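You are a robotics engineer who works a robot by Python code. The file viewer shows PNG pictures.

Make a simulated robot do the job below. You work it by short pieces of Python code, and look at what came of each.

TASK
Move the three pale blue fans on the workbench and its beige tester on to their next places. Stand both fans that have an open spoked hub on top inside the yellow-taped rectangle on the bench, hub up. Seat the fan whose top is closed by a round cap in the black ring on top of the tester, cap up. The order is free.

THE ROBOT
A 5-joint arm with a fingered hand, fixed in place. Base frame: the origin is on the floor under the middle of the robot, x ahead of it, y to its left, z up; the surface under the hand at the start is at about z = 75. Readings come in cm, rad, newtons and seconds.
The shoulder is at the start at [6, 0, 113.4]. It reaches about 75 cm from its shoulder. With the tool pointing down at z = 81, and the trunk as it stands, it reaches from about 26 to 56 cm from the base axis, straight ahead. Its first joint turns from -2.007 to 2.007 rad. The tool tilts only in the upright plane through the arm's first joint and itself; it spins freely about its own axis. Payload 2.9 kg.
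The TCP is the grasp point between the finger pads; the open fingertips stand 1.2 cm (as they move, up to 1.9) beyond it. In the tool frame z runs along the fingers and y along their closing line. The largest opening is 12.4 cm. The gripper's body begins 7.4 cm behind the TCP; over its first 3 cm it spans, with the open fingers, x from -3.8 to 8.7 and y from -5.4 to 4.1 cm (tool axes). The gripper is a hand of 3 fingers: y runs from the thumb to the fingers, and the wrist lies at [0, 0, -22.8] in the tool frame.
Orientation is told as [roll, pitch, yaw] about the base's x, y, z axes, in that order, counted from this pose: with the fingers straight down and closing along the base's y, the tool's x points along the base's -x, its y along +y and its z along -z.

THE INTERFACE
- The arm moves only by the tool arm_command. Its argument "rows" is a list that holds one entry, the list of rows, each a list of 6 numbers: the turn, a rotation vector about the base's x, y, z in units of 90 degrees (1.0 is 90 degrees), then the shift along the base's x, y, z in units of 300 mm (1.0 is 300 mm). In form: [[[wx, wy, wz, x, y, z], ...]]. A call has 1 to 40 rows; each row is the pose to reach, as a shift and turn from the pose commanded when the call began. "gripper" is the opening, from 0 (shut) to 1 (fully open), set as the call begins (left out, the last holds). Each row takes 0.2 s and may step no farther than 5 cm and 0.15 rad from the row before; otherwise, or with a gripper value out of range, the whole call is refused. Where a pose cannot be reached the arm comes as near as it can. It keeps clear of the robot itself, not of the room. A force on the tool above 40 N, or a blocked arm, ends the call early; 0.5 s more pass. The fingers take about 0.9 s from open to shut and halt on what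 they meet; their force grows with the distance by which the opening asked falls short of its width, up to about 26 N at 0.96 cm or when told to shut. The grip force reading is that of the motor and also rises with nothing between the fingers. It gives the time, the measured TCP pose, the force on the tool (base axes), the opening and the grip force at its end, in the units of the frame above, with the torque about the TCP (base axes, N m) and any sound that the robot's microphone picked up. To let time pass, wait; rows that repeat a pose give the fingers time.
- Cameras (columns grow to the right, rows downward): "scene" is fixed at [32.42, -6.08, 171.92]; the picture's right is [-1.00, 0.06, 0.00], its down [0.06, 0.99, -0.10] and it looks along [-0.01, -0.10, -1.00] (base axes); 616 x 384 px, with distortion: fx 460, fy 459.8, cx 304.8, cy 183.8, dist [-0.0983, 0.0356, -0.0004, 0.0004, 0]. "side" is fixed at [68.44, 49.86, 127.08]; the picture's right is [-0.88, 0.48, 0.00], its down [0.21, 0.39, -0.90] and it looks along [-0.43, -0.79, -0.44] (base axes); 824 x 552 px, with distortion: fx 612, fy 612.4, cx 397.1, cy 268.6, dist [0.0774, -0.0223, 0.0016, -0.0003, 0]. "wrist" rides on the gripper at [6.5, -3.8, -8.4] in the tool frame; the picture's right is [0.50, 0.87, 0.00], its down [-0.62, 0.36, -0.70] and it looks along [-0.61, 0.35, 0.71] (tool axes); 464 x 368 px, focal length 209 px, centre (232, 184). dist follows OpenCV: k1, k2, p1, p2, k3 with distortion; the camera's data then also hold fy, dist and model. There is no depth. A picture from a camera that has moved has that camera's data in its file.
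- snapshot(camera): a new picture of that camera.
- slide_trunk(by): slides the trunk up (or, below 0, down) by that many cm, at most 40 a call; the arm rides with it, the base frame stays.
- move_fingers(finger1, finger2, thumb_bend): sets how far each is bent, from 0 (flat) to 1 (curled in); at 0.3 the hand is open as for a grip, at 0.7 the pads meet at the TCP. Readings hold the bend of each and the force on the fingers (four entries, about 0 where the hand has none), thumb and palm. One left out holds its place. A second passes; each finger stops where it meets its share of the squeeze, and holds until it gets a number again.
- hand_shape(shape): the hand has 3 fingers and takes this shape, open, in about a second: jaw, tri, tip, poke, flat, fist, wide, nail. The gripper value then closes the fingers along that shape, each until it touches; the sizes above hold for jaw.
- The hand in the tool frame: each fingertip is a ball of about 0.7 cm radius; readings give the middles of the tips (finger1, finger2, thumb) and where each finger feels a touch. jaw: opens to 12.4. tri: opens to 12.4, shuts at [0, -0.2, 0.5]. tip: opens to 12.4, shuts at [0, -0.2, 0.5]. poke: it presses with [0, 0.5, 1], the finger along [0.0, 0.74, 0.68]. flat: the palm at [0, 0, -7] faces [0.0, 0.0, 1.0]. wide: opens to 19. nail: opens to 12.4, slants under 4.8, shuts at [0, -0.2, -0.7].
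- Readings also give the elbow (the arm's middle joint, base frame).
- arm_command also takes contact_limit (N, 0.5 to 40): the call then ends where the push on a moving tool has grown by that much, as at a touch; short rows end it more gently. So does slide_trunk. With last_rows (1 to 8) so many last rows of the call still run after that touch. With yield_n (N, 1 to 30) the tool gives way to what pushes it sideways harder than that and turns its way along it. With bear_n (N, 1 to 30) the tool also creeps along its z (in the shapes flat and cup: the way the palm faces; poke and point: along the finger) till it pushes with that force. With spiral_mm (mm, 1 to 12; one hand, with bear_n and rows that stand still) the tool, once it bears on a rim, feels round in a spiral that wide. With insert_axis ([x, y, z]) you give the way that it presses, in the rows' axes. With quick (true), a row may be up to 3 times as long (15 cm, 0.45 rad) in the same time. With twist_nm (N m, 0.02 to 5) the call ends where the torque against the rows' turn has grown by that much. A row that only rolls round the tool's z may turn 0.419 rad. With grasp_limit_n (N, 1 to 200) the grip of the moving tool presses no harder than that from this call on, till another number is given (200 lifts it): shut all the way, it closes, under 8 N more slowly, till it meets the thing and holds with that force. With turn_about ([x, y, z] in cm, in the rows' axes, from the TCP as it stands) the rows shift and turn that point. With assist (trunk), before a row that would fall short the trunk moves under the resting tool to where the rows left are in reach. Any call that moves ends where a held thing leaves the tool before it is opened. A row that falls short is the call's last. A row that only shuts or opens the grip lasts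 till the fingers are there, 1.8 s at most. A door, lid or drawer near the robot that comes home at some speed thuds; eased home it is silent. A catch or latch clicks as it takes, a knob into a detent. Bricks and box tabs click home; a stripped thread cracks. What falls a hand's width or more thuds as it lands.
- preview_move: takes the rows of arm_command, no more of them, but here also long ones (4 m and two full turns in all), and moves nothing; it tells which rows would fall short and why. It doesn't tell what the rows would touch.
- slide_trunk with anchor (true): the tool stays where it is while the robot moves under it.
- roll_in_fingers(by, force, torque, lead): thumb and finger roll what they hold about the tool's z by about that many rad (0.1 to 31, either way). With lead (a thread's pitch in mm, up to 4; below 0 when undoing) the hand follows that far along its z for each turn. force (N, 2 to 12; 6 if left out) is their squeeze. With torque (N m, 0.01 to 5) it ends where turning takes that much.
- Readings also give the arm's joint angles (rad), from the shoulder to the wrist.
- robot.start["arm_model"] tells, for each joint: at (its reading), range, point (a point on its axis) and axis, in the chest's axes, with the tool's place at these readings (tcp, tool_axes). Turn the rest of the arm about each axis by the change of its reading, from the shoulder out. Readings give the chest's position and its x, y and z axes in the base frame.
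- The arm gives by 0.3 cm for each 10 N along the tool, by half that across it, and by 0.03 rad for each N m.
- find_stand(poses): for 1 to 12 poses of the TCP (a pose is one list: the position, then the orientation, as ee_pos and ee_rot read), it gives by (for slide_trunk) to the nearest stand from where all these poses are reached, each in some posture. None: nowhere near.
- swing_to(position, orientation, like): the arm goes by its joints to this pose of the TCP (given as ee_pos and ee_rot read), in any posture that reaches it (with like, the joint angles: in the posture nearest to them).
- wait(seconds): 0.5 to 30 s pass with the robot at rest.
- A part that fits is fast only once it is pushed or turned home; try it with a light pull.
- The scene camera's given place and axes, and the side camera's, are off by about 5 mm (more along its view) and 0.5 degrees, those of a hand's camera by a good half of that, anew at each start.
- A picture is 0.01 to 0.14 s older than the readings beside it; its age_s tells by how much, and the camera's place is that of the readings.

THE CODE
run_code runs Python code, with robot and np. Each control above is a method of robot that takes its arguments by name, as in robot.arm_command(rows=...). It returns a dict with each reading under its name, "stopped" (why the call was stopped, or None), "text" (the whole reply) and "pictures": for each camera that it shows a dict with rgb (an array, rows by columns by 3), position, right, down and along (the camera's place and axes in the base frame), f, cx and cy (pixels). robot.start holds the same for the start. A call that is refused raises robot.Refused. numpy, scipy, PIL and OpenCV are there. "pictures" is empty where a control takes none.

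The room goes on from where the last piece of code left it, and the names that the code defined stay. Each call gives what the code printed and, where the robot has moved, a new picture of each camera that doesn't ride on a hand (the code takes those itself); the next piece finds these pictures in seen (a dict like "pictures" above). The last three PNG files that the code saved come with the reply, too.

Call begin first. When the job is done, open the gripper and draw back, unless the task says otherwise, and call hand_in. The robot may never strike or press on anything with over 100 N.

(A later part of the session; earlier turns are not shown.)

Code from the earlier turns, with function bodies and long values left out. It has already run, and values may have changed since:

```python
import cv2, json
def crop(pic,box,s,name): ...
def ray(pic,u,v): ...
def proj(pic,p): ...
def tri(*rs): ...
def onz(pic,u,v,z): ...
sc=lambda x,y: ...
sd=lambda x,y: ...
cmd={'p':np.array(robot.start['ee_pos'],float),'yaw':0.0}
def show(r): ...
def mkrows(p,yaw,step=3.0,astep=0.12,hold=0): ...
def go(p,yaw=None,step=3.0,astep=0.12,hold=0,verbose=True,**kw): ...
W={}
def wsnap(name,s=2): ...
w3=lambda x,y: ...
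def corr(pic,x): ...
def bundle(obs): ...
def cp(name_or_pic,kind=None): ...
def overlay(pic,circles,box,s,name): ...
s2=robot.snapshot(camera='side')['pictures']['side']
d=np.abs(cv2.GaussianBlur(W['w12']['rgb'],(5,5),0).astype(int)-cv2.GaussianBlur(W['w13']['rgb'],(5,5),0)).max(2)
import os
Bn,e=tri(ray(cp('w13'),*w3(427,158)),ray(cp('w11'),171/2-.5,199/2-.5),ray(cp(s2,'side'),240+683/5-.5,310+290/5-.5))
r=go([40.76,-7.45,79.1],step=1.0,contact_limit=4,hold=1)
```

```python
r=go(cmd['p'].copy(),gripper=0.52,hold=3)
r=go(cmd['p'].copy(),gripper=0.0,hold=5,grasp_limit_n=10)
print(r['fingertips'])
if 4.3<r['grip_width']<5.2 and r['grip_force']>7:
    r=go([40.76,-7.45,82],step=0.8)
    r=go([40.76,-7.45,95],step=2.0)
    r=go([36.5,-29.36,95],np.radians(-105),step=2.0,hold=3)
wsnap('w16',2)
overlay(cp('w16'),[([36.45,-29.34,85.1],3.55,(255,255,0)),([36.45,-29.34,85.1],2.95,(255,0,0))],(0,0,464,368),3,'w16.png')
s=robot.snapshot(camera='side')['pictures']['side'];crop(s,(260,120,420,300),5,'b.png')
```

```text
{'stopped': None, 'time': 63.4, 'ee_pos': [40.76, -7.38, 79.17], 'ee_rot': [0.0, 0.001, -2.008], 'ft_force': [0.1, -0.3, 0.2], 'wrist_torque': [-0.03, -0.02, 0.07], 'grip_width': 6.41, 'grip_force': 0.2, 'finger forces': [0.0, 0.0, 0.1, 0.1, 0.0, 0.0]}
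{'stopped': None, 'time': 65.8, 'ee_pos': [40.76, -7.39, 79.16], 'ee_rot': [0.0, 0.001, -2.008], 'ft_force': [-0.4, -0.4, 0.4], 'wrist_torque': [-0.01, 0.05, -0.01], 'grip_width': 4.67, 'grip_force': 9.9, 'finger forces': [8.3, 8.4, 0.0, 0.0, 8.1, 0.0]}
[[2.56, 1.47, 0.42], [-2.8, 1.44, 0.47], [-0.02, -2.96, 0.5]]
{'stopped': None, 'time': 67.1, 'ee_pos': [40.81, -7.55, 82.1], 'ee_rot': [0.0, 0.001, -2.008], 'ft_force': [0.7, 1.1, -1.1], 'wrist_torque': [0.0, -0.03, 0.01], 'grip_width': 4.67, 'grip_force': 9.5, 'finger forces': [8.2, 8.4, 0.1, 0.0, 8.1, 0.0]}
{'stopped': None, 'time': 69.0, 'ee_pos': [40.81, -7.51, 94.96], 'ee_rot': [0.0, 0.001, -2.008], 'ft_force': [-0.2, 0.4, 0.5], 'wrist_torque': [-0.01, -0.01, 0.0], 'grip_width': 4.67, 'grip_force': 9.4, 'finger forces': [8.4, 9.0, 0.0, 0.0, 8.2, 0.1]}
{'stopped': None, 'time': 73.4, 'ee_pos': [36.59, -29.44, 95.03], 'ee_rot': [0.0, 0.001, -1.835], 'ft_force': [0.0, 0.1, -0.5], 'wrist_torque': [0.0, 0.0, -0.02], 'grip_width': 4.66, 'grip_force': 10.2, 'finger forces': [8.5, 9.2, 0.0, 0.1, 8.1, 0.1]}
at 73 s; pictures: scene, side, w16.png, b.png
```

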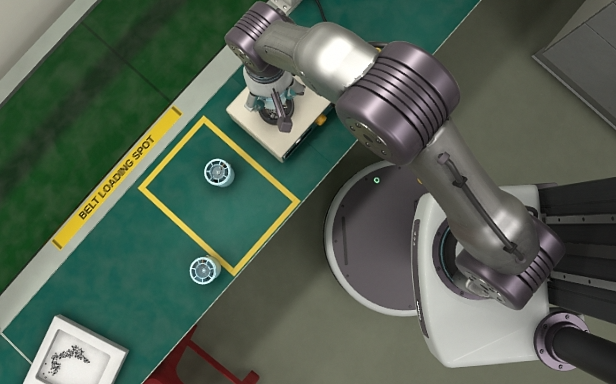

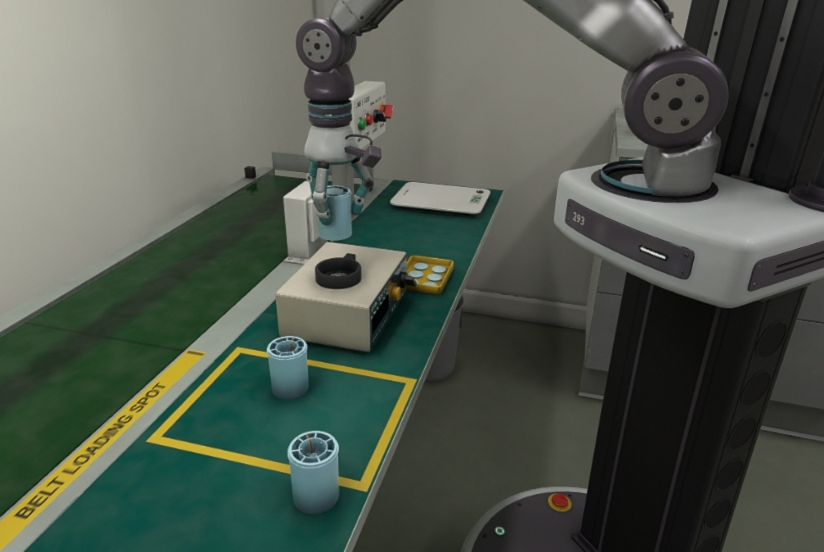

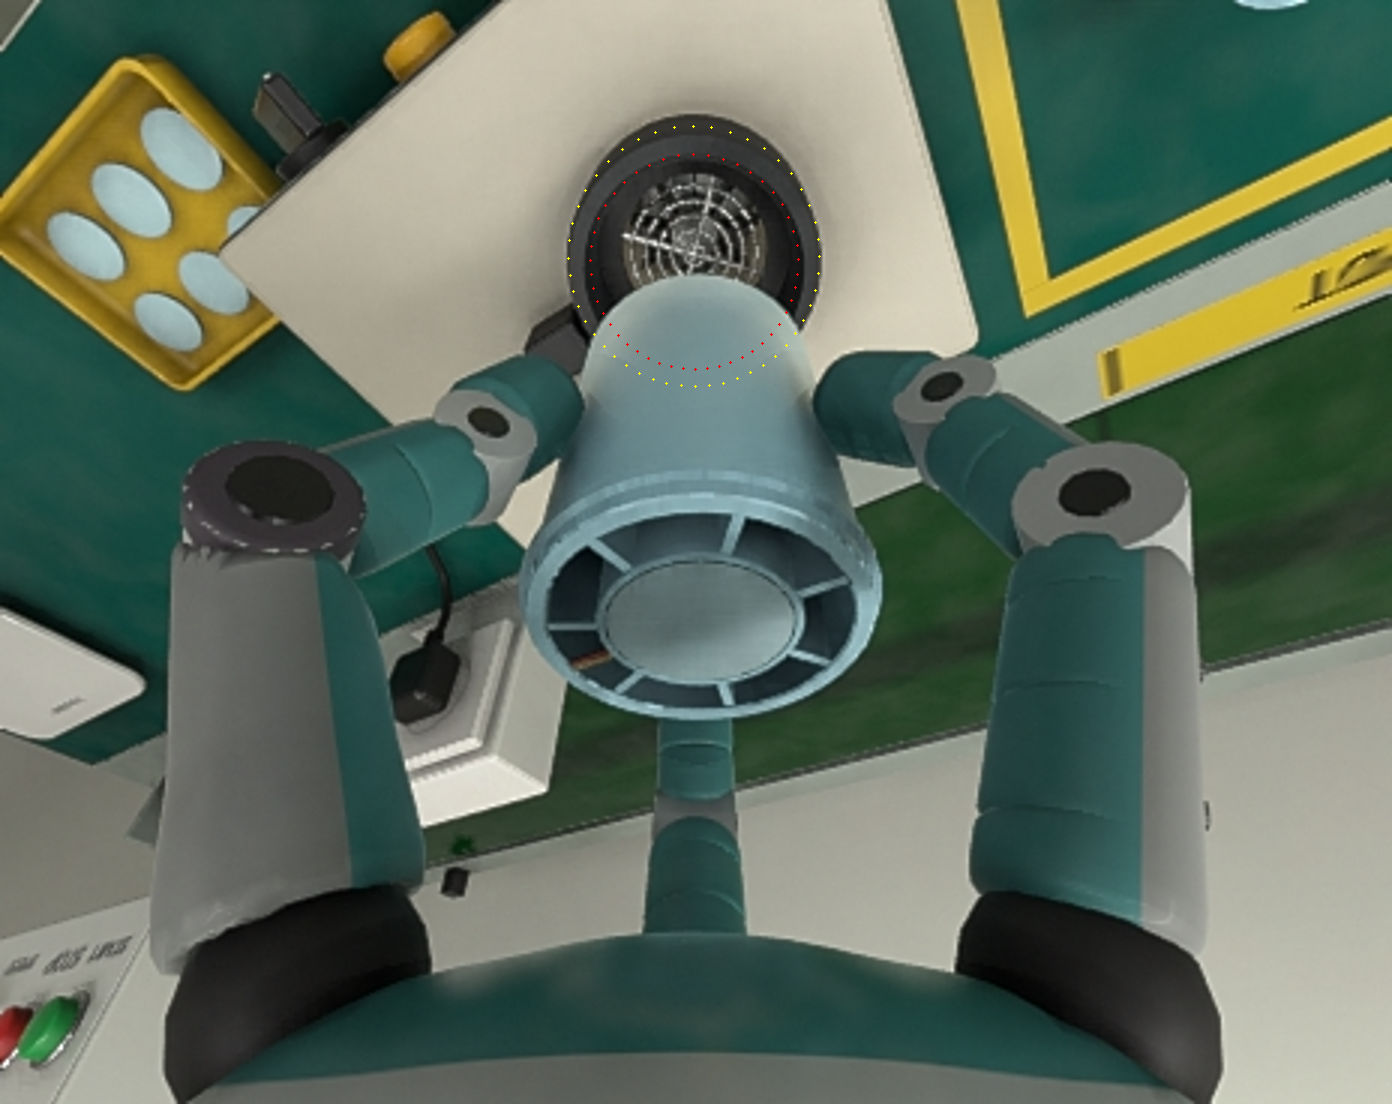

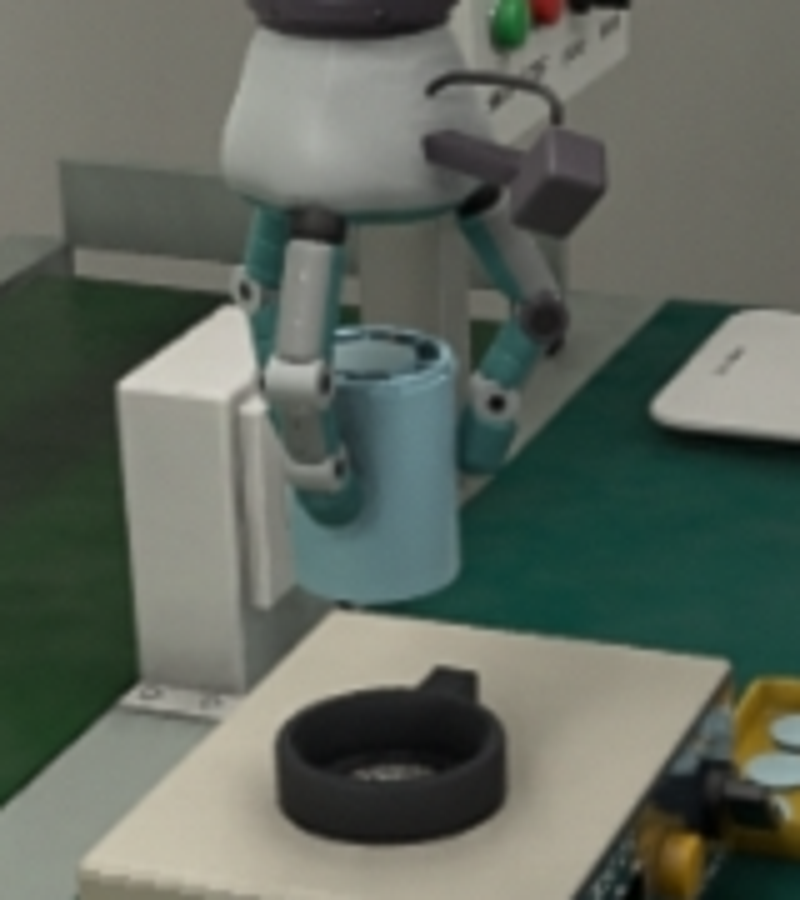

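```python
r=go([36.43,-29.32,90.5],step=1.0,contact_limit=4,hold=1)
wsnap('w17',2)
if r['stopped'] is None:
    r=go([36.43,-29.32,88.4],step=0.25,contact_limit=3)
if r['stopped'] is None:
    r=go([36.43,-29.32,87.2],step=0.1,contact_limit=3)
r=robot.wait(seconds=0.6);print(r['text'])
wsnap('w18',2)
s=robot.snapshot(camera='side')['pictures']['side'];crop(s,(260,140,420,320),5,'b.png')
```

```text
{'stopped': None, 'time': 75.9, 'ee_pos': [36.46, -29.5, 90.44], 'ee_rot': [0.0, 0.003, -1.835], 'ft_force': [0.7, 0.5, -0.4], 'wrist_torque': [0.02, 0.02, 0.02], 'grip_width': 4.69, 'grip_force': 9.9, 'finger forces': [8.0, 9.5, 0.1, 0.1, 8.1, 0.0]}
{'stopped': None, 'time': 78.3, 'ee_pos': [36.59, -29.49, 88.33], 'ee_rot': [0.0, 0.003, -1.835], 'ft_force': [-0.5, -0.6, -0.2], 'wrist_torque': [-0.01, -0.02, 0.01], 'grip_width': 4.69, 'grip_force': 9.9, 'finger forces': [7.9, 9.7, 0.0, 0.0, 8.0, 0.0]}
NOT REACHED time: 81.3
ee_pos: [36.61, -29.34, 87.5]
ee_rot: [-0.001, 0.001, -1.837]
ft_force: [-1.1, 1.0, 1.4]
wrist_torque: [0.0, 0.01, -0.02]
grip_width: 4.71
grip_force: 10.1
shape: jaw
bend: [0.56, 0.55, 0.55]
finger forces: [8.2, 10.0, 0.1, 0.1, 8.4, 0.0]
fingertips: [[2.58, 1.49, 0.42], [-2.55, 1.47, 0.38], [-0.02, -2.88, 0.52]]
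touch: [[2.14, 1.27, 0.48], [-2.3, 1.3, 0.36], [-0.07, -2.41, 0.32]]
joint angles: [0.768, 0.995, 0.0, 1.515, 0.0, 0.634, -0.503]
elbow: [25.24, -17.94, 126.86]
joints allow a turn about the tool's z of: [3.491, -2.443]
trunk travel left (down, up): [-67.5, 31.5]
chest position: [0.01, -0.07, 113.28]
chest axes: [[1.0, 0.0, -0.0003], [0.0, 1.0, 0.0001], [0.0003, -0.0001, 1.0]]
stopped in row 13: the force on the tool changed by as much as was asked; the commanded pose now lies on the row's line, as far along as the tool got
{'stopped': "stopped in row 13: the force on the tool changed by as much as was asked; the commanded pose now lies on the row's line, as far along as the tool got", 'time': 81.3, 'ee_pos': [36.61, -29.34, 87.5], 'ee_rot': [-0.001, 0.001, -1.837], 'ft_force': [-1.1, 1.0, 1.4], 'wrist_torque': [0.0, 0.01, -0.02], 'grip_width': 4.71, 'grip_force': 10.1, 'finger forces': [8.2, 10.0, 0.1, 0.1, 8.4, 0.0]}
time: 81.9
ee_pos: [36.46, -29.43, 87.49]
ee_rot: [-0.001, 0.001, -1.835]
ft_force: [0.5, -0.3, 1.2]
mean force: [-0.05, -0.17, 1.42]
wrist_torque: [0.02, 0.01, 0.0]
grip_width: 4.71
grip_force: 9.9
shape: jaw
bend: [0.56, 0.55, 0.55]
finger forces: [8.1, 10.3, 0.0, 0.0, 8.2, 0.1]
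fingertips: [[2.58, 1.49, 0.42], [-2.55, 1.47, 0.38], [-0.02, -2.88, 0.52]]
touch: [[2.18, 1.29, 0.38], [-2.32, 1.31, 0.38], [-0.11, -2.49, 0.44]]
joint angles: [0.768, 0.991, 0.0, 1.522, 0.0, 0.628, -0.503]
elbow: [24.98, -18.21, 126.63]
trunk travel left (down, up): [-67.5, 31.5]
chest position: [0.03, -0.09, 113.28]
chest axes: [[1.0, 0.0, -0.0005], [0.0, 1.0, 0.0003], [0.0005, -0.0003, 1.0]]
at 82 s; pictures: scene, side, w17.png, w18.png, b.png
```

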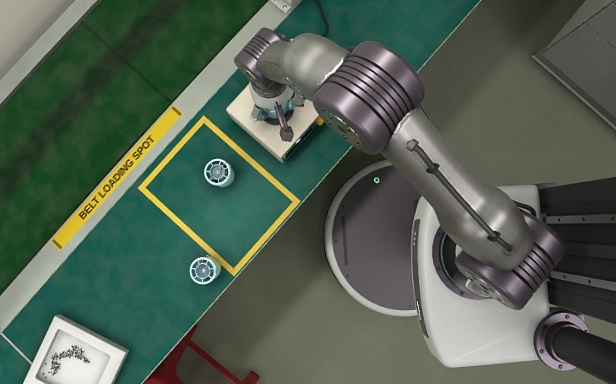

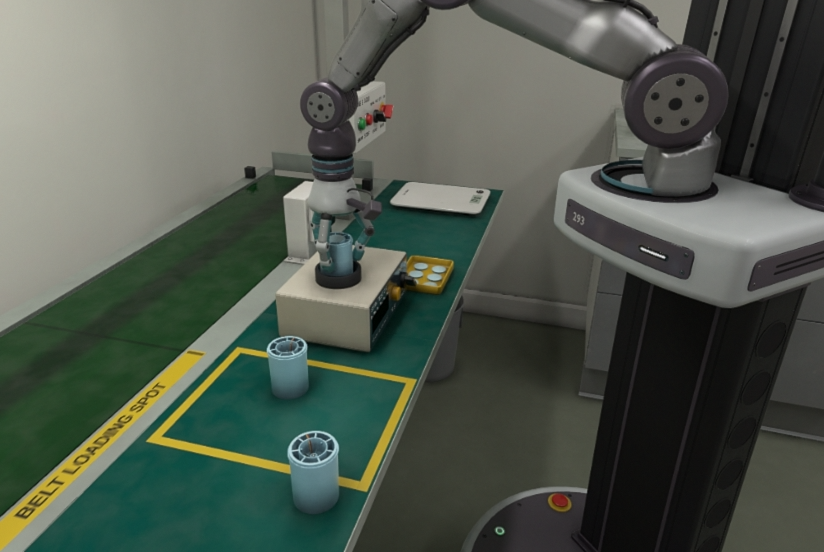

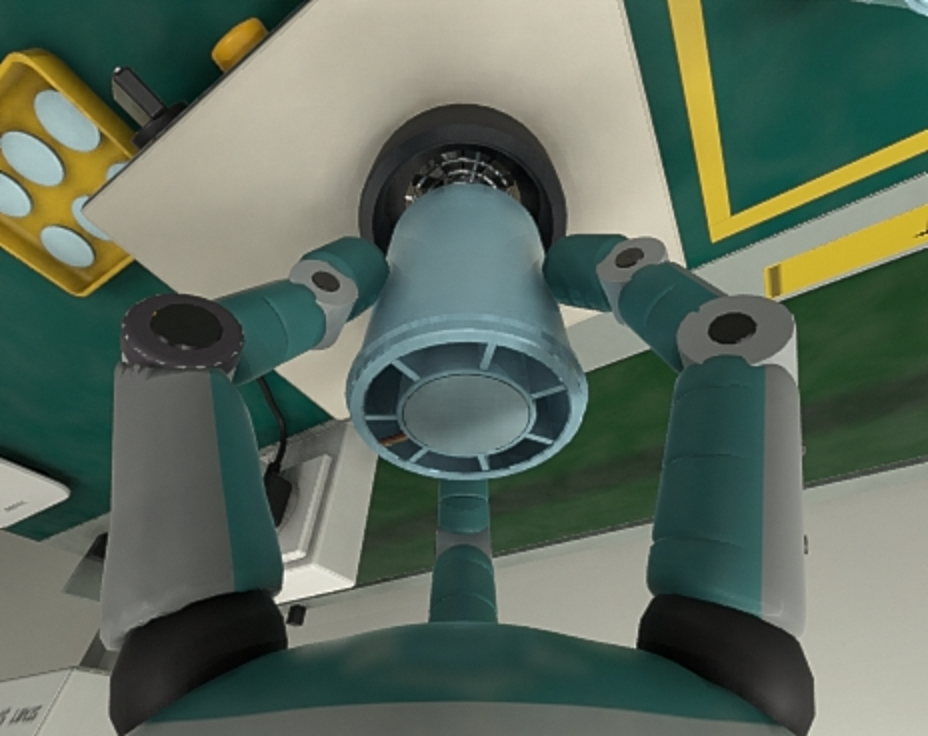

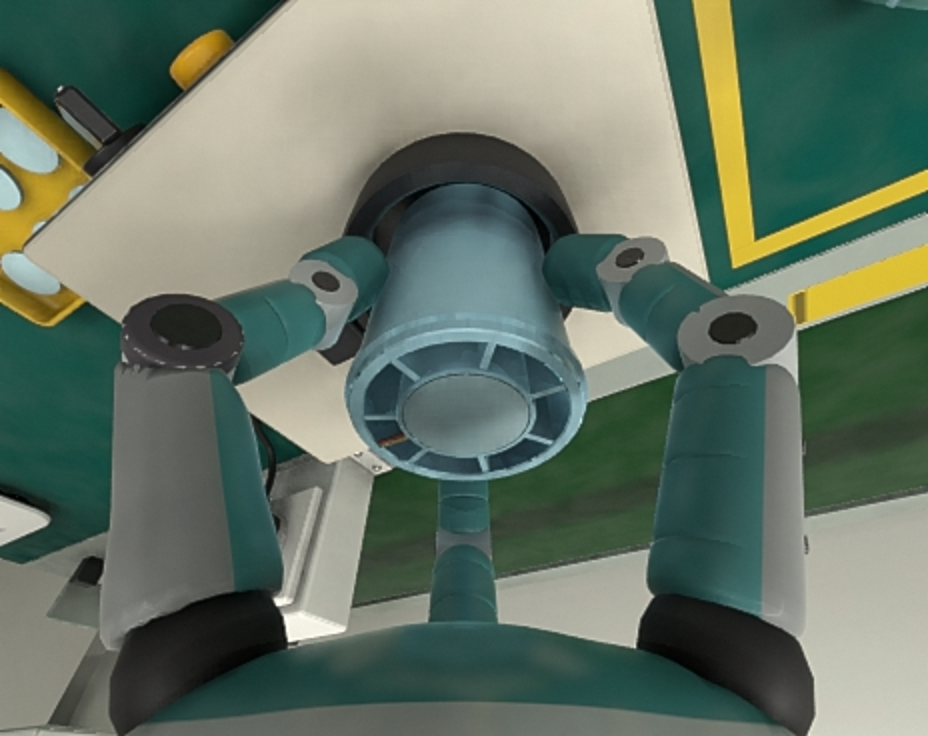

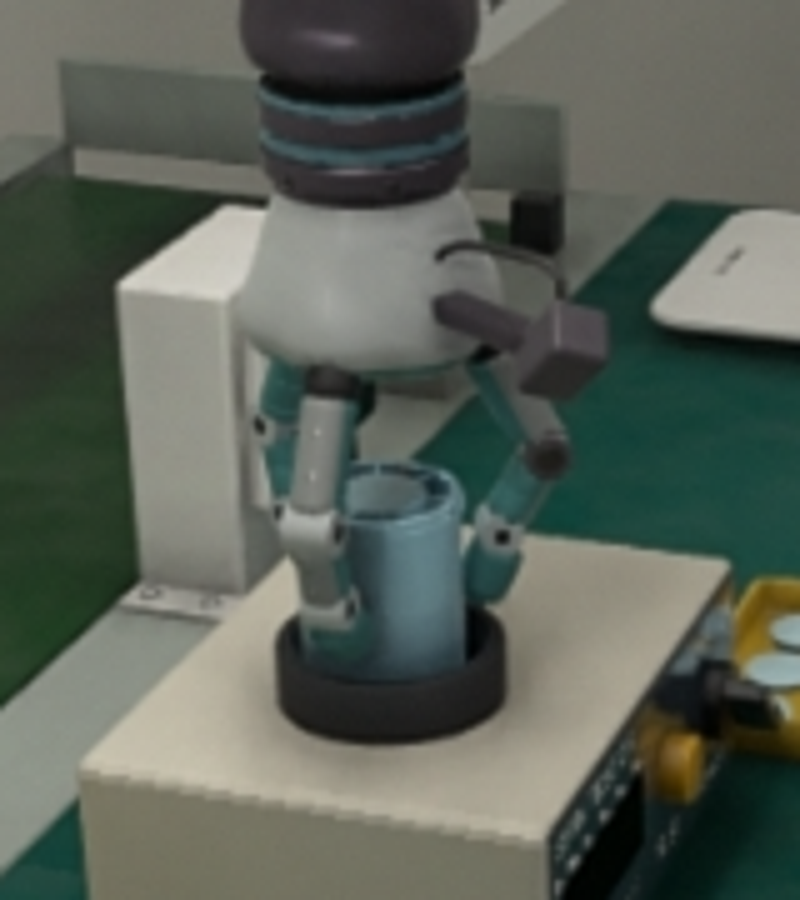

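```python
r=go(cmd['p'].copy(),gripper=0.45,hold=4)
r=go(cmd['p'].copy(),gripper=0.75,hold=3)
r=go([36.45,-29.35,94],step=1.2)
r=go([36.45,-29.35,101],step=2.5,hold=2)
wsnap('w19',2)
r=go([53,1.85,97],np.radians(-60),step=3)
r=go([53,1.85,85],step=2,hold=2)
wsnap('w20',2)
overlay(cp('w20'),[([53,1.85,81.5],2.55,(255,0,0))],(0,0,464,368),2,'w20.png');
print(robot.preview_move(rows=mkrows([53,1.85,79.1],cmd['yaw']))['text'])
```

```text
{'stopped': None, 'time': 83.7, 'ee_pos': [36.46, -29.42, 87.45], 'ee_rot': [-0.001, 0.001, -1.835], 'ft_force': [-0.1, -0.1, 0.9], 'wrist_torque': [0.01, 0.02, -0.01], 'grip_width': 5.63, 'grip_force': 0.0, 'finger forces': [0.0, 0.0, 0.0, 0.0, 0.1, 0.0]}
{'stopped': None, 'time': 85.2, 'ee_pos': [36.46, -29.42, 87.45], 'ee_rot': [-0.001, 0.003, -1.835], 'ft_force': [0.0, 0.6, -0.4], 'wrist_torque': [-0.01, -0.03, 0.0], 'grip_width': 9.06, 'grip_force': 0.1, 'finger forces': [0.0, 0.0, 0.0, 0.0, 0.0, 0.0]}
{'stopped': None, 'time': 86.8, 'ee_pos': [36.36, -29.48, 93.97], 'ee_rot': [0.001, 0.001, -1.835], 'ft_force': [0.3, -0.2, 0.0], 'wrist_torque': [0.01, -0.01, 0.0], 'grip_width': 9.06, 'grip_force': 0.0, 'finger forces': [0.0, 0.0, 0.0, 0.0, 0.0, 0.1]}
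{'stopped': None, 'time': 88.1, 'ee_pos': [36.45, -29.59, 100.96], 'ee_rot': [-0.001, 0.001, -1.835], 'ft_force': [0.9, 0.0, 0.3], 'wrist_torque': [0.02, -0.02, 0.01], 'grip_width': 9.06, 'grip_force': 0.1, 'finger forces': [0.0, 0.1, 0.1, 0.0, 0.0, 0.0]}
{'stopped': None, 'time': 91.0, 'ee_pos': [52.76, 1.67, 96.96], 'ee_rot': [-0.001, -0.001, -1.044], 'ft_force': [0.0, 0.8, 0.2], 'wrist_torque': [0.01, 0.01, -0.03], 'grip_width': 9.06, 'grip_force': 0.0, 'finger forces': [0.1, 0.0, 0.0, 0.0, 0.0, 0.1]}
{'stopped': None, 'time': 93.4, 'ee_pos': [53.05, 1.68, 84.97], 'ee_rot': [0.001, -0.002, -1.044], 'ft_force': [0.5, 0.0, 0.0], 'wrist_torque': [0.0, -0.01, 0.01], 'grip_width': 9.06, 'grip_force': 0.0, 'finger forces': [0.0, 0.0, 0.0, 0.1, 0.0, 0.1]}
every row is in reach
fingertips at the last pose, as now bent (base frame): [[52.9, 7.1, 78.6], [57.5, -0.9, 78.6], [48.3, -0.9, 78.6]]
at 93 s; pictures: scene, side, w19.png, w20.png
```

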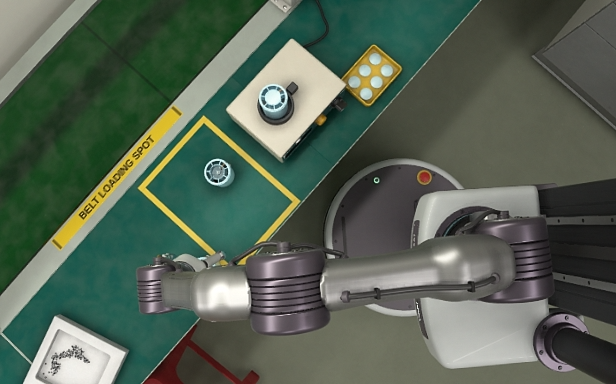

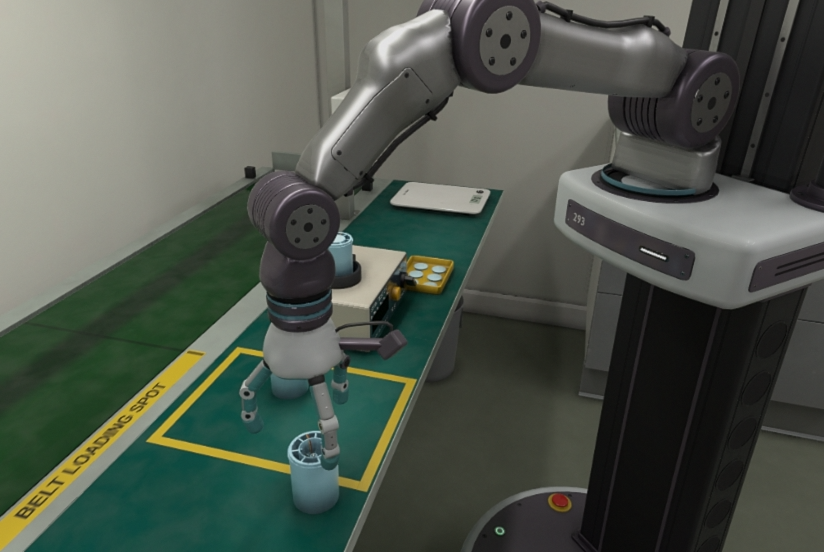

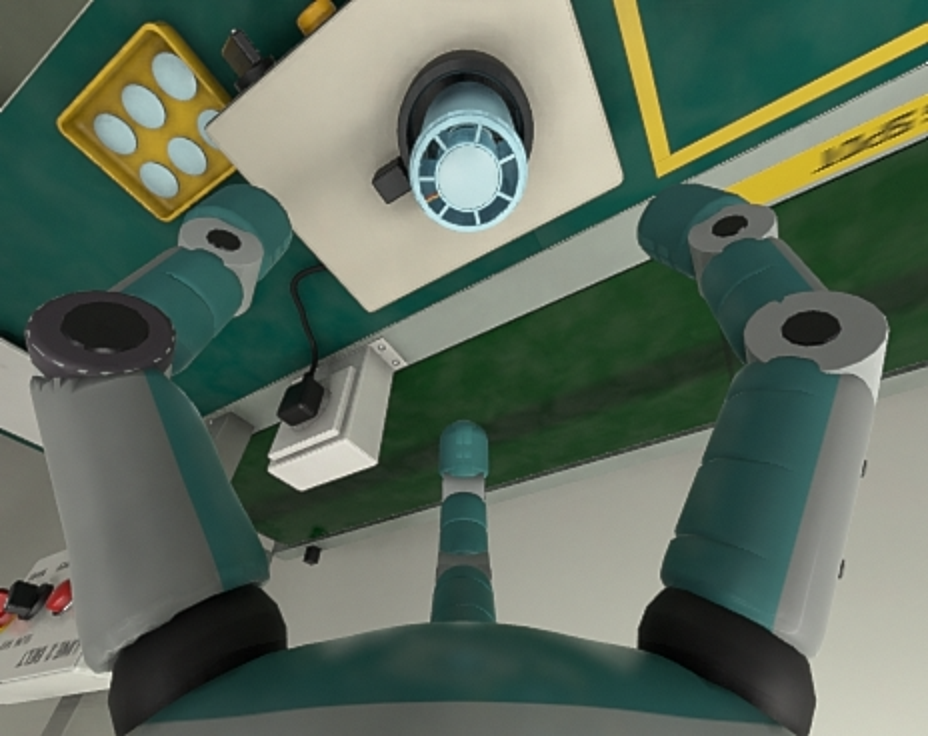

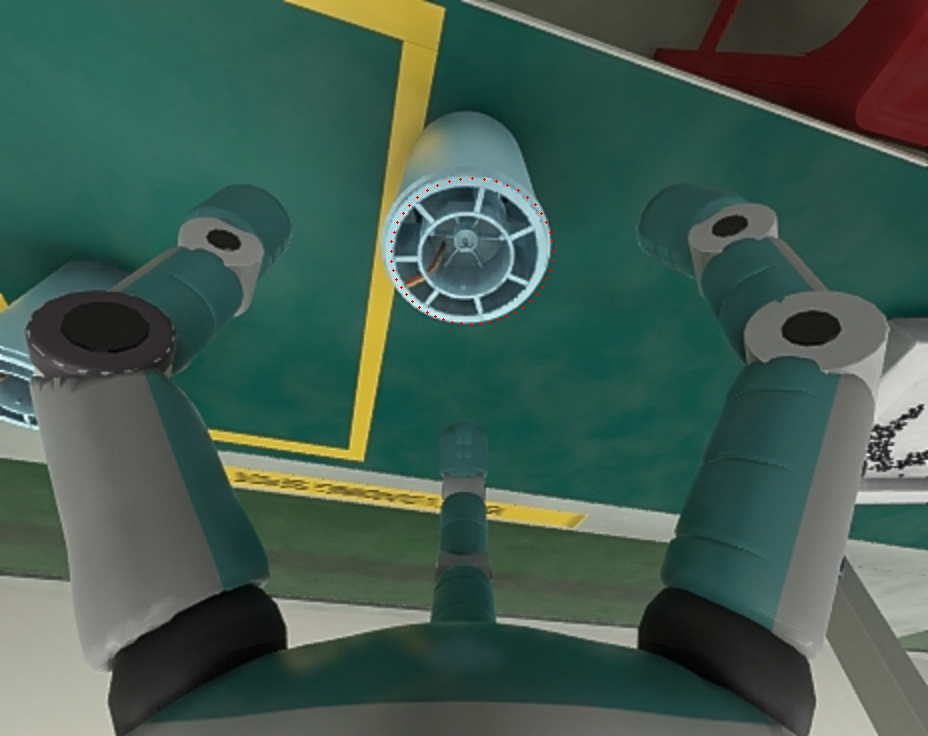

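```python
r=go([52.93,1.8,79.2],step=1.0,contact_limit=4,hold=1)
w=wsnap('w21',2)
```

```text
{'stopped': None, 'time': 96.5, 'ee_pos': [52.9, 1.72, 79.21], 'ee_rot': [0.001, -0.002, -1.044], 'ft_force': [1.1, -0.1, -0.3], 'wrist_torque': [0.01, 0.0, 0.0], 'grip_width': 9.06, 'grip_force': 0.1, 'finger forces': [0.1, 0.0, 0.0, 0.0, 0.1, 0.1]}
at 96 s; pictures: scene, side, w21.png
```

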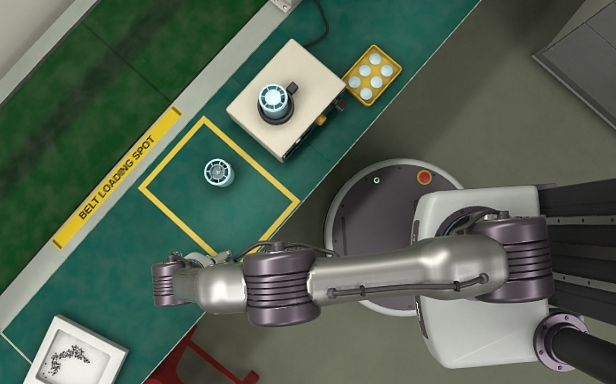

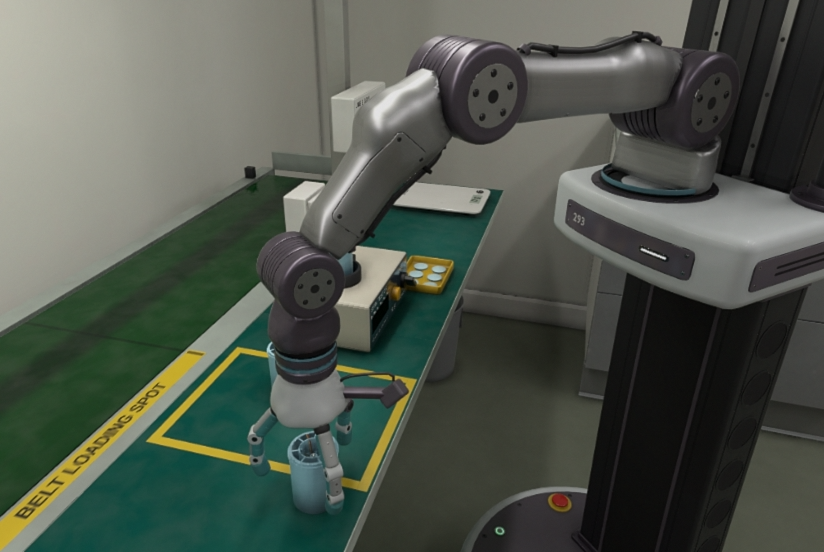

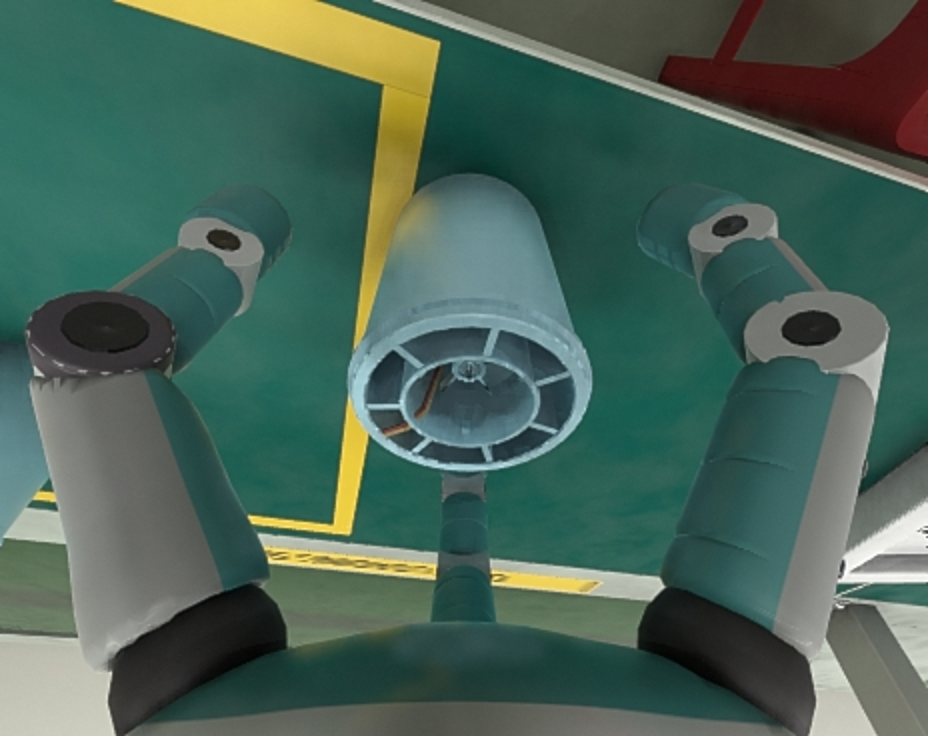

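```python
r=go(cmd['p'].copy(),gripper=0.52,hold=3)
r=go(cmd['p'].copy(),gripper=0.0,hold=5,grasp_limit_n=10)
print(r['fingertips'])
if 4.3<r['grip_width']<5.2 and r['grip_force']>7:
    r=go([52.93,1.8,84],step=1.0)
    r=go([47.5,-7,84],step=1.5)
    r=go([47.5,-7,80.0],step=0.5,contact_limit=3)
    if r['stopped'] is None:
        r=go([47.5,-7,78.5],step=0.1,contact_limit=2.5)
    r=robot.wait(seconds=0.6);print(r['text'])
wsnap('w22',2)
s=robot.snapshot(camera='side')['pictures']['side'];crop(s,(230,300,430,500),5,'b.png')
```

```text
{'stopped': None, 'time': 98.2, 'ee_pos': [52.89, 1.72, 79.25], 'ee_rot': [0.001, -0.002, -1.044], 'ft_force': [-0.3, -0.5, 0.0], 'wrist_torque': [-0.02, -0.01, 0.01], 'grip_width': 6.43, 'grip_force': 0.2, 'finger forces': [0.0, 0.0, 0.0, 0.0, 0.1, 0.0]}
{'stopped': None, 'time': 100.6, 'ee_pos': [52.89, 1.72, 79.23], 'ee_rot': [0.001, -0.002, -1.044], 'ft_force': [-0.7, -0.1, 0.0], 'wrist_torque': [0.02, -0.01, 0.01], 'grip_width': 4.7, 'grip_force': 9.9, 'finger forces': [8.6, 8.4, 0.0, 0.0, 9.0, 0.0]}
[[2.75, 1.54, 0.4], [-2.64, 1.59, 0.52], [0.03, -2.81, 0.48]]
{'stopped': None, 'time': 102.1, 'ee_pos': [52.86, 1.64, 84.02], 'ee_rot': [0.001, -0.002, -1.044], 'ft_force': [-0.6, -0.5, 0.2], 'wrist_torque': [0.01, -0.02, -0.01], 'grip_width': 4.65, 'grip_force': 9.6, 'finger forces': [8.5, 8.2, 0.0, 0.1, 8.4, 0.1]}
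{'stopped': None, 'time': 104.1, 'ee_pos': [47.42, -7.18, 84.03], 'ee_rot': [0.001, -0.001, -1.044], 'ft_force': [0.4, -1.0, 0.5], 'wrist_torque': [0.05, -0.01, -0.02], 'grip_width': 4.63, 'grip_force': 9.9, 'finger forces': [9.1, 8.8, 0.0, 0.0, 8.4, 0.0]}
{'stopped': None, 'time': 106.2, 'ee_pos': [47.47, -7.07, 80.01], 'ee_rot': [-0.001, 0.0, -1.047], 'ft_force': [-0.4, 0.3, 0.4], 'wrist_torque': [0.0, 0.01, 0.0], 'grip_width': 4.63, 'grip_force': 9.5, 'finger forces': [9.1, 8.9, 0.0, 0.0, 8.3, 0.0]}
NOT REACHED time: 109.0
ee_pos: [47.43, -7.21, 79.05]
ee_rot: [-0.001, -0.002, -1.047]
ft_force: [-0.1, -0.3, 0.2]
wrist_torque: [0.02, -0.03, -0.02]
grip_width: 4.63
grip_force: 10.2
shape: jaw
bend: [0.55, 0.55, 0.56]
finger forces: [9.2, 9.0, 0.0, 0.0, 8.4, 0.1]
fingertips: [[2.75, 1.54, 0.4], [-2.57, 1.48, 0.52], [0.03, -2.81, 0.48]]
touch: [[2.3, 1.42, 0.36], [-2.15, 1.28, 0.33], [0.03, -2.46, 0.44]]
joint angles: [0.173, 1.213, 0.0, 1.45, 0.0, 0.476, -0.698]
elbow: [34.07, -4.83, 120.65]
joints allow a turn about the tool's z of: [3.665, -2.269]
trunk travel left (down, up): [-67.5, 31.5]
chest position: [0.18, 0.14, 113.38]
chest axes: [[1.0, 0.0, -0.0011], [0.0, 1.0, -0.0007], [0.0011, 0.0007, 1.0]]
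stopped in row 11: the force on the tool changed by as much as was asked; the commanded pose now lies on the row's line, as far along as the tool got
{'stopped': "stopped in row 11: the force on the tool changed by as much as was asked; the commanded pose now lies on the row's line, as far along as the tool got", 'time': 109.0, 'ee_pos': [47.43, -7.21, 79.05], 'ee_rot': [-0.001, -0.002, -1.047], 'ft_force': [-0.1, -0.3, 0.2], 'wrist_torque': [0.02, -0.03, -0.02], 'grip_width': 4.63, 'grip_force': 10.2, 'finger forces': [9.2, 9.0, 0.0, 0.0, 8.4, 0.1]}
time: 109.6
ee_pos: [47.43, -7.21, 79.05]
ee_rot: [-0.001, -0.002, -1.047]
ft_force: [0.0, -0.8, -0.5]
mean force: [0.39, 0.35, -0.52]
wrist_torque: [0.0, 0.0, 0.05]
grip_width: 4.63
grip_force: 10.4
shape: jaw
bend: [0.55, 0.55, 0.56]
finger forces: [9.0, 8.9, 0.0, 0.0, 8.4, 0.0]
fingertips: [[2.75, 1.54, 0.4], [-2.57, 1.48, 0.52], [0.03, -2.81, 0.48]]
touch: [[2.35, 1.36, 0.39], [-2.22, 1.32, 0.36], [0.0, -2.4, 0.48]]
joint angles: [0.173, 1.215, 0.0, 1.45, 0.0, 0.476, -0.698]
elbow: [34.07, -4.83, 120.65]
trunk travel left (down, up): [-67.5, 31.5]
chest position: [0.18, 0.14, 113.38]
chest axes: [[1.0, 0.0, -0.0012], [0.0, 1.0, -0.0007], [0.0012, 0.0007, 1.0]]
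at 110 s; pictures: scene, side, w22.png, b.png
```

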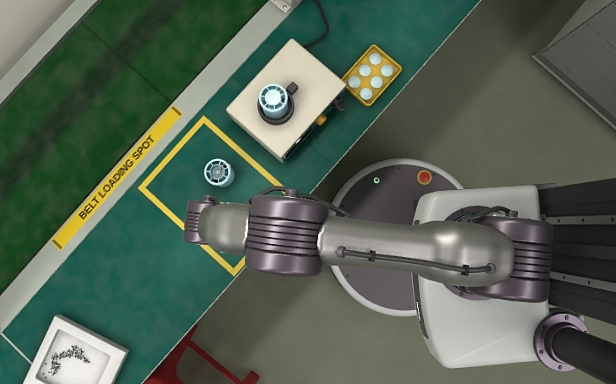

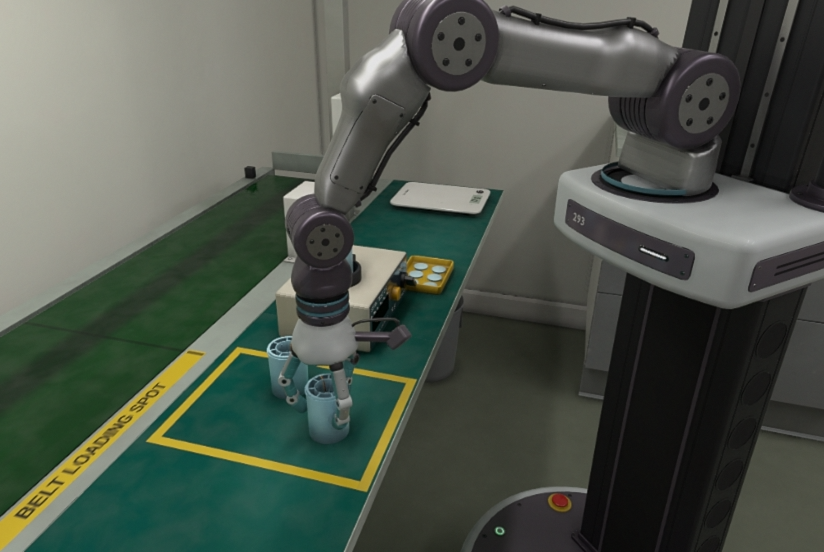

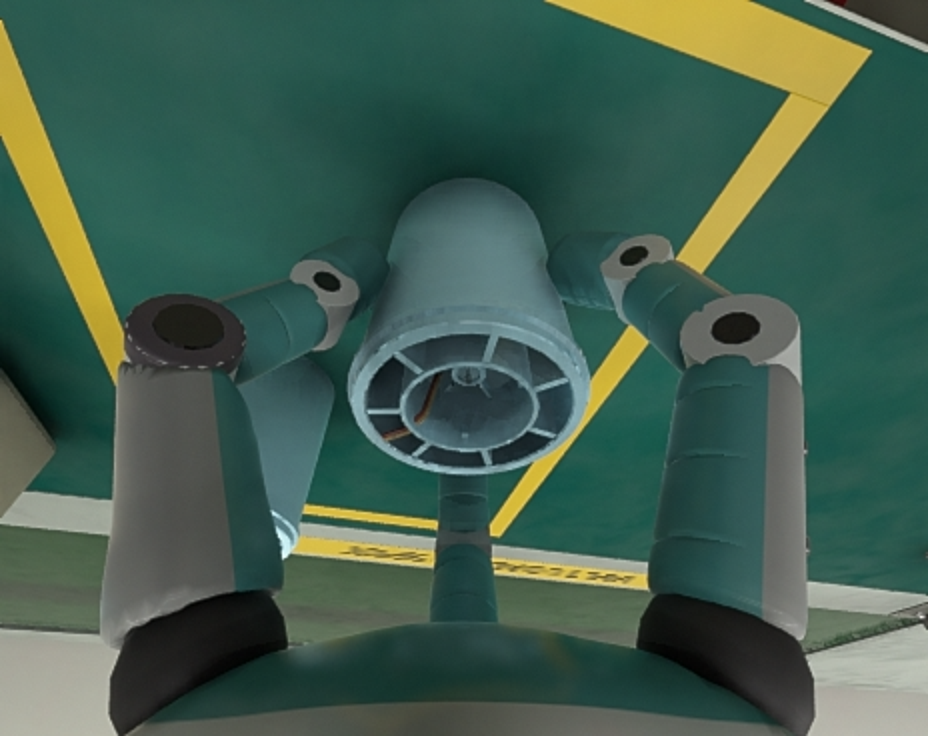

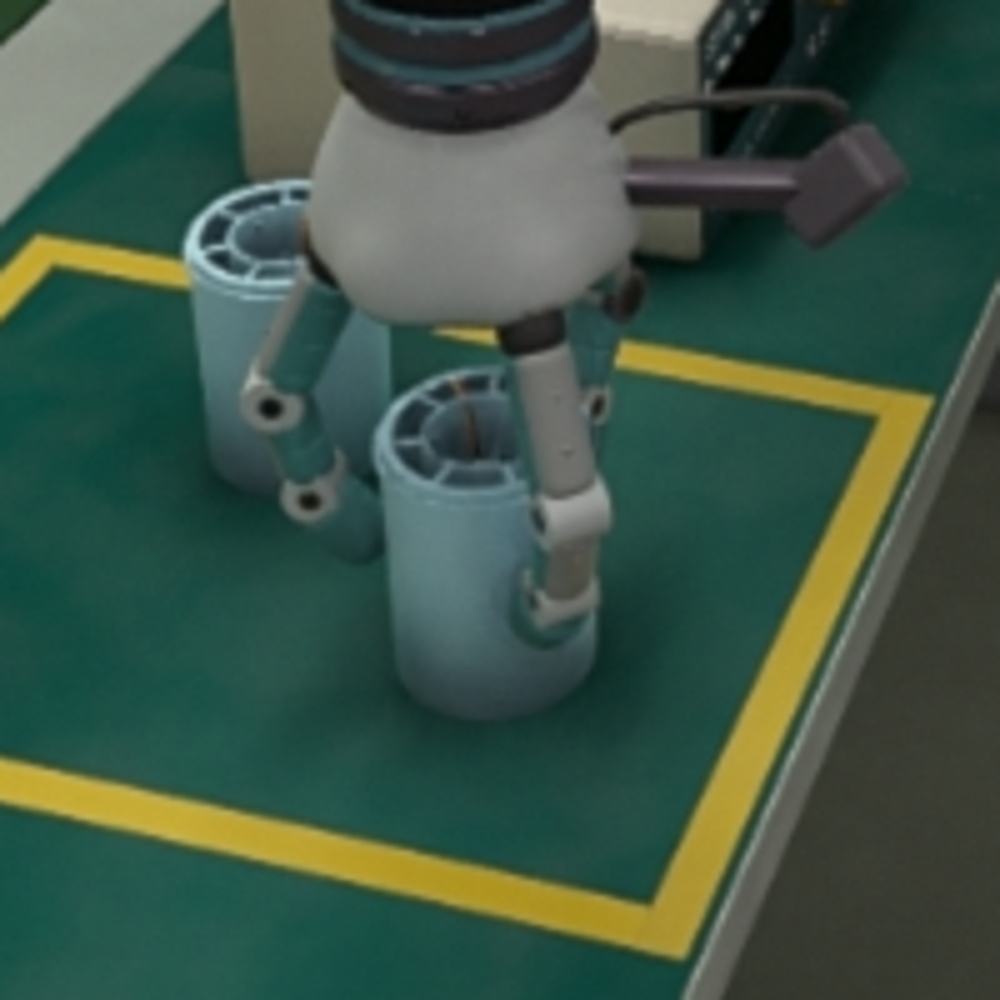

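```python
r=go(cmd['p'].copy(),gripper=0.45,hold=4)
r=go(cmd['p'].copy(),gripper=0.7,hold=3)
r=go([47.45,-7.15,86],step=1.2)
r=go([46,-8,104],step=3,gripper=1.0,hold=1)
wsnap('w23',2)
r=go([36,-20,112],step=3)
r=go([22,-28.4,112.5],0.0,step=3)
r=robot.wait(seconds=3)
a=robot.snapshot(camera='scene')['pictures']['scene'];b=robot.snapshot(camera='side')['pictures']['side']
crop(a,(130,30,430,310),4,'a.png');crop(b,(230,190,470,530),4,'b.png')
```

```text
{'stopped': None, 'time': 111.3, 'ee_pos': [47.43, -7.21, 79.06], 'ee_rot': [-0.001, -0.002, -1.047], 'ft_force': [0.3, -1.0, 0.1], 'wrist_torque': [-0.05, -0.01, 0.01], 'grip_width': 5.55, 'grip_force': 0.0, 'finger forces': [0.0, 0.0, 0.0, 0.0, 0.1, 0.0]}
{'stopped': None, 'time': 112.9, 'ee_pos': [47.43, -7.21, 79.06], 'ee_rot': [-0.001, -0.002, -1.047], 'ft_force': [-0.1, -1.1, 0.0], 'wrist_torque': [0.05, 0.03, 0.0], 'grip_width': 8.37, 'grip_force': 0.0, 'finger forces': [0.0, 0.0, 0.0, 0.0, 0.0, 0.0]}
{'stopped': None, 'time': 114.5, 'ee_pos': [47.4, -7.02, 86.19], 'ee_rot': [-0.001, -0.002, -1.047], 'ft_force': [0.0, -0.7, 0.4], 'wrist_torque': [-0.02, 0.0, 0.02], 'grip_width': 8.37, 'grip_force': 0.1, 'finger forces': [0.0, 0.1, 0.1, 0.0, 0.0, 0.1]}
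{'stopped': None, 'time': 116.4, 'ee_pos': [46.04, -8.02, 104.2], 'ee_rot': [-0.001, -0.002, -1.047], 'ft_force': [-1.2, -0.4, 0.4], 'wrist_torque': [-0.03, 0.01, 0.01], 'grip_width': 12.34, 'grip_force': 0.2, 'finger forces': [0.1, 0.1, 0.0, 0.0, 0.0, 0.0]}
{'stopped': None, 'time': 118.8, 'ee_pos': [36.01, -20.12, 112.03], 'ee_rot': [-0.001, -0.002, -1.047], 'ft_force': [-0.2, 0.2, 0.4], 'wrist_torque': [0.02, -0.03, 0.0], 'grip_width': 12.34, 'grip_force': 0.0, 'finger forces': [0.1, 0.1, 0.0, 0.1, 0.0, 0.0]}
{'stopped': None, 'time': 121.3, 'ee_pos': [21.82, -28.18, 112.47], 'ee_rot': [-0.002, 0.001, 0.003], 'ft_force': [-0.1, -0.1, -1.5], 'wrist_torque': [0.02, 0.01, -0.02], 'grip_width': 12.34, 'grip_force': 0.1, 'finger forces': [0.1, 0.0, 0.0, 0.1, 0.1, 0.0]}
at 124 s; pictures: scene, side, w23.png, a.png, b.png
```

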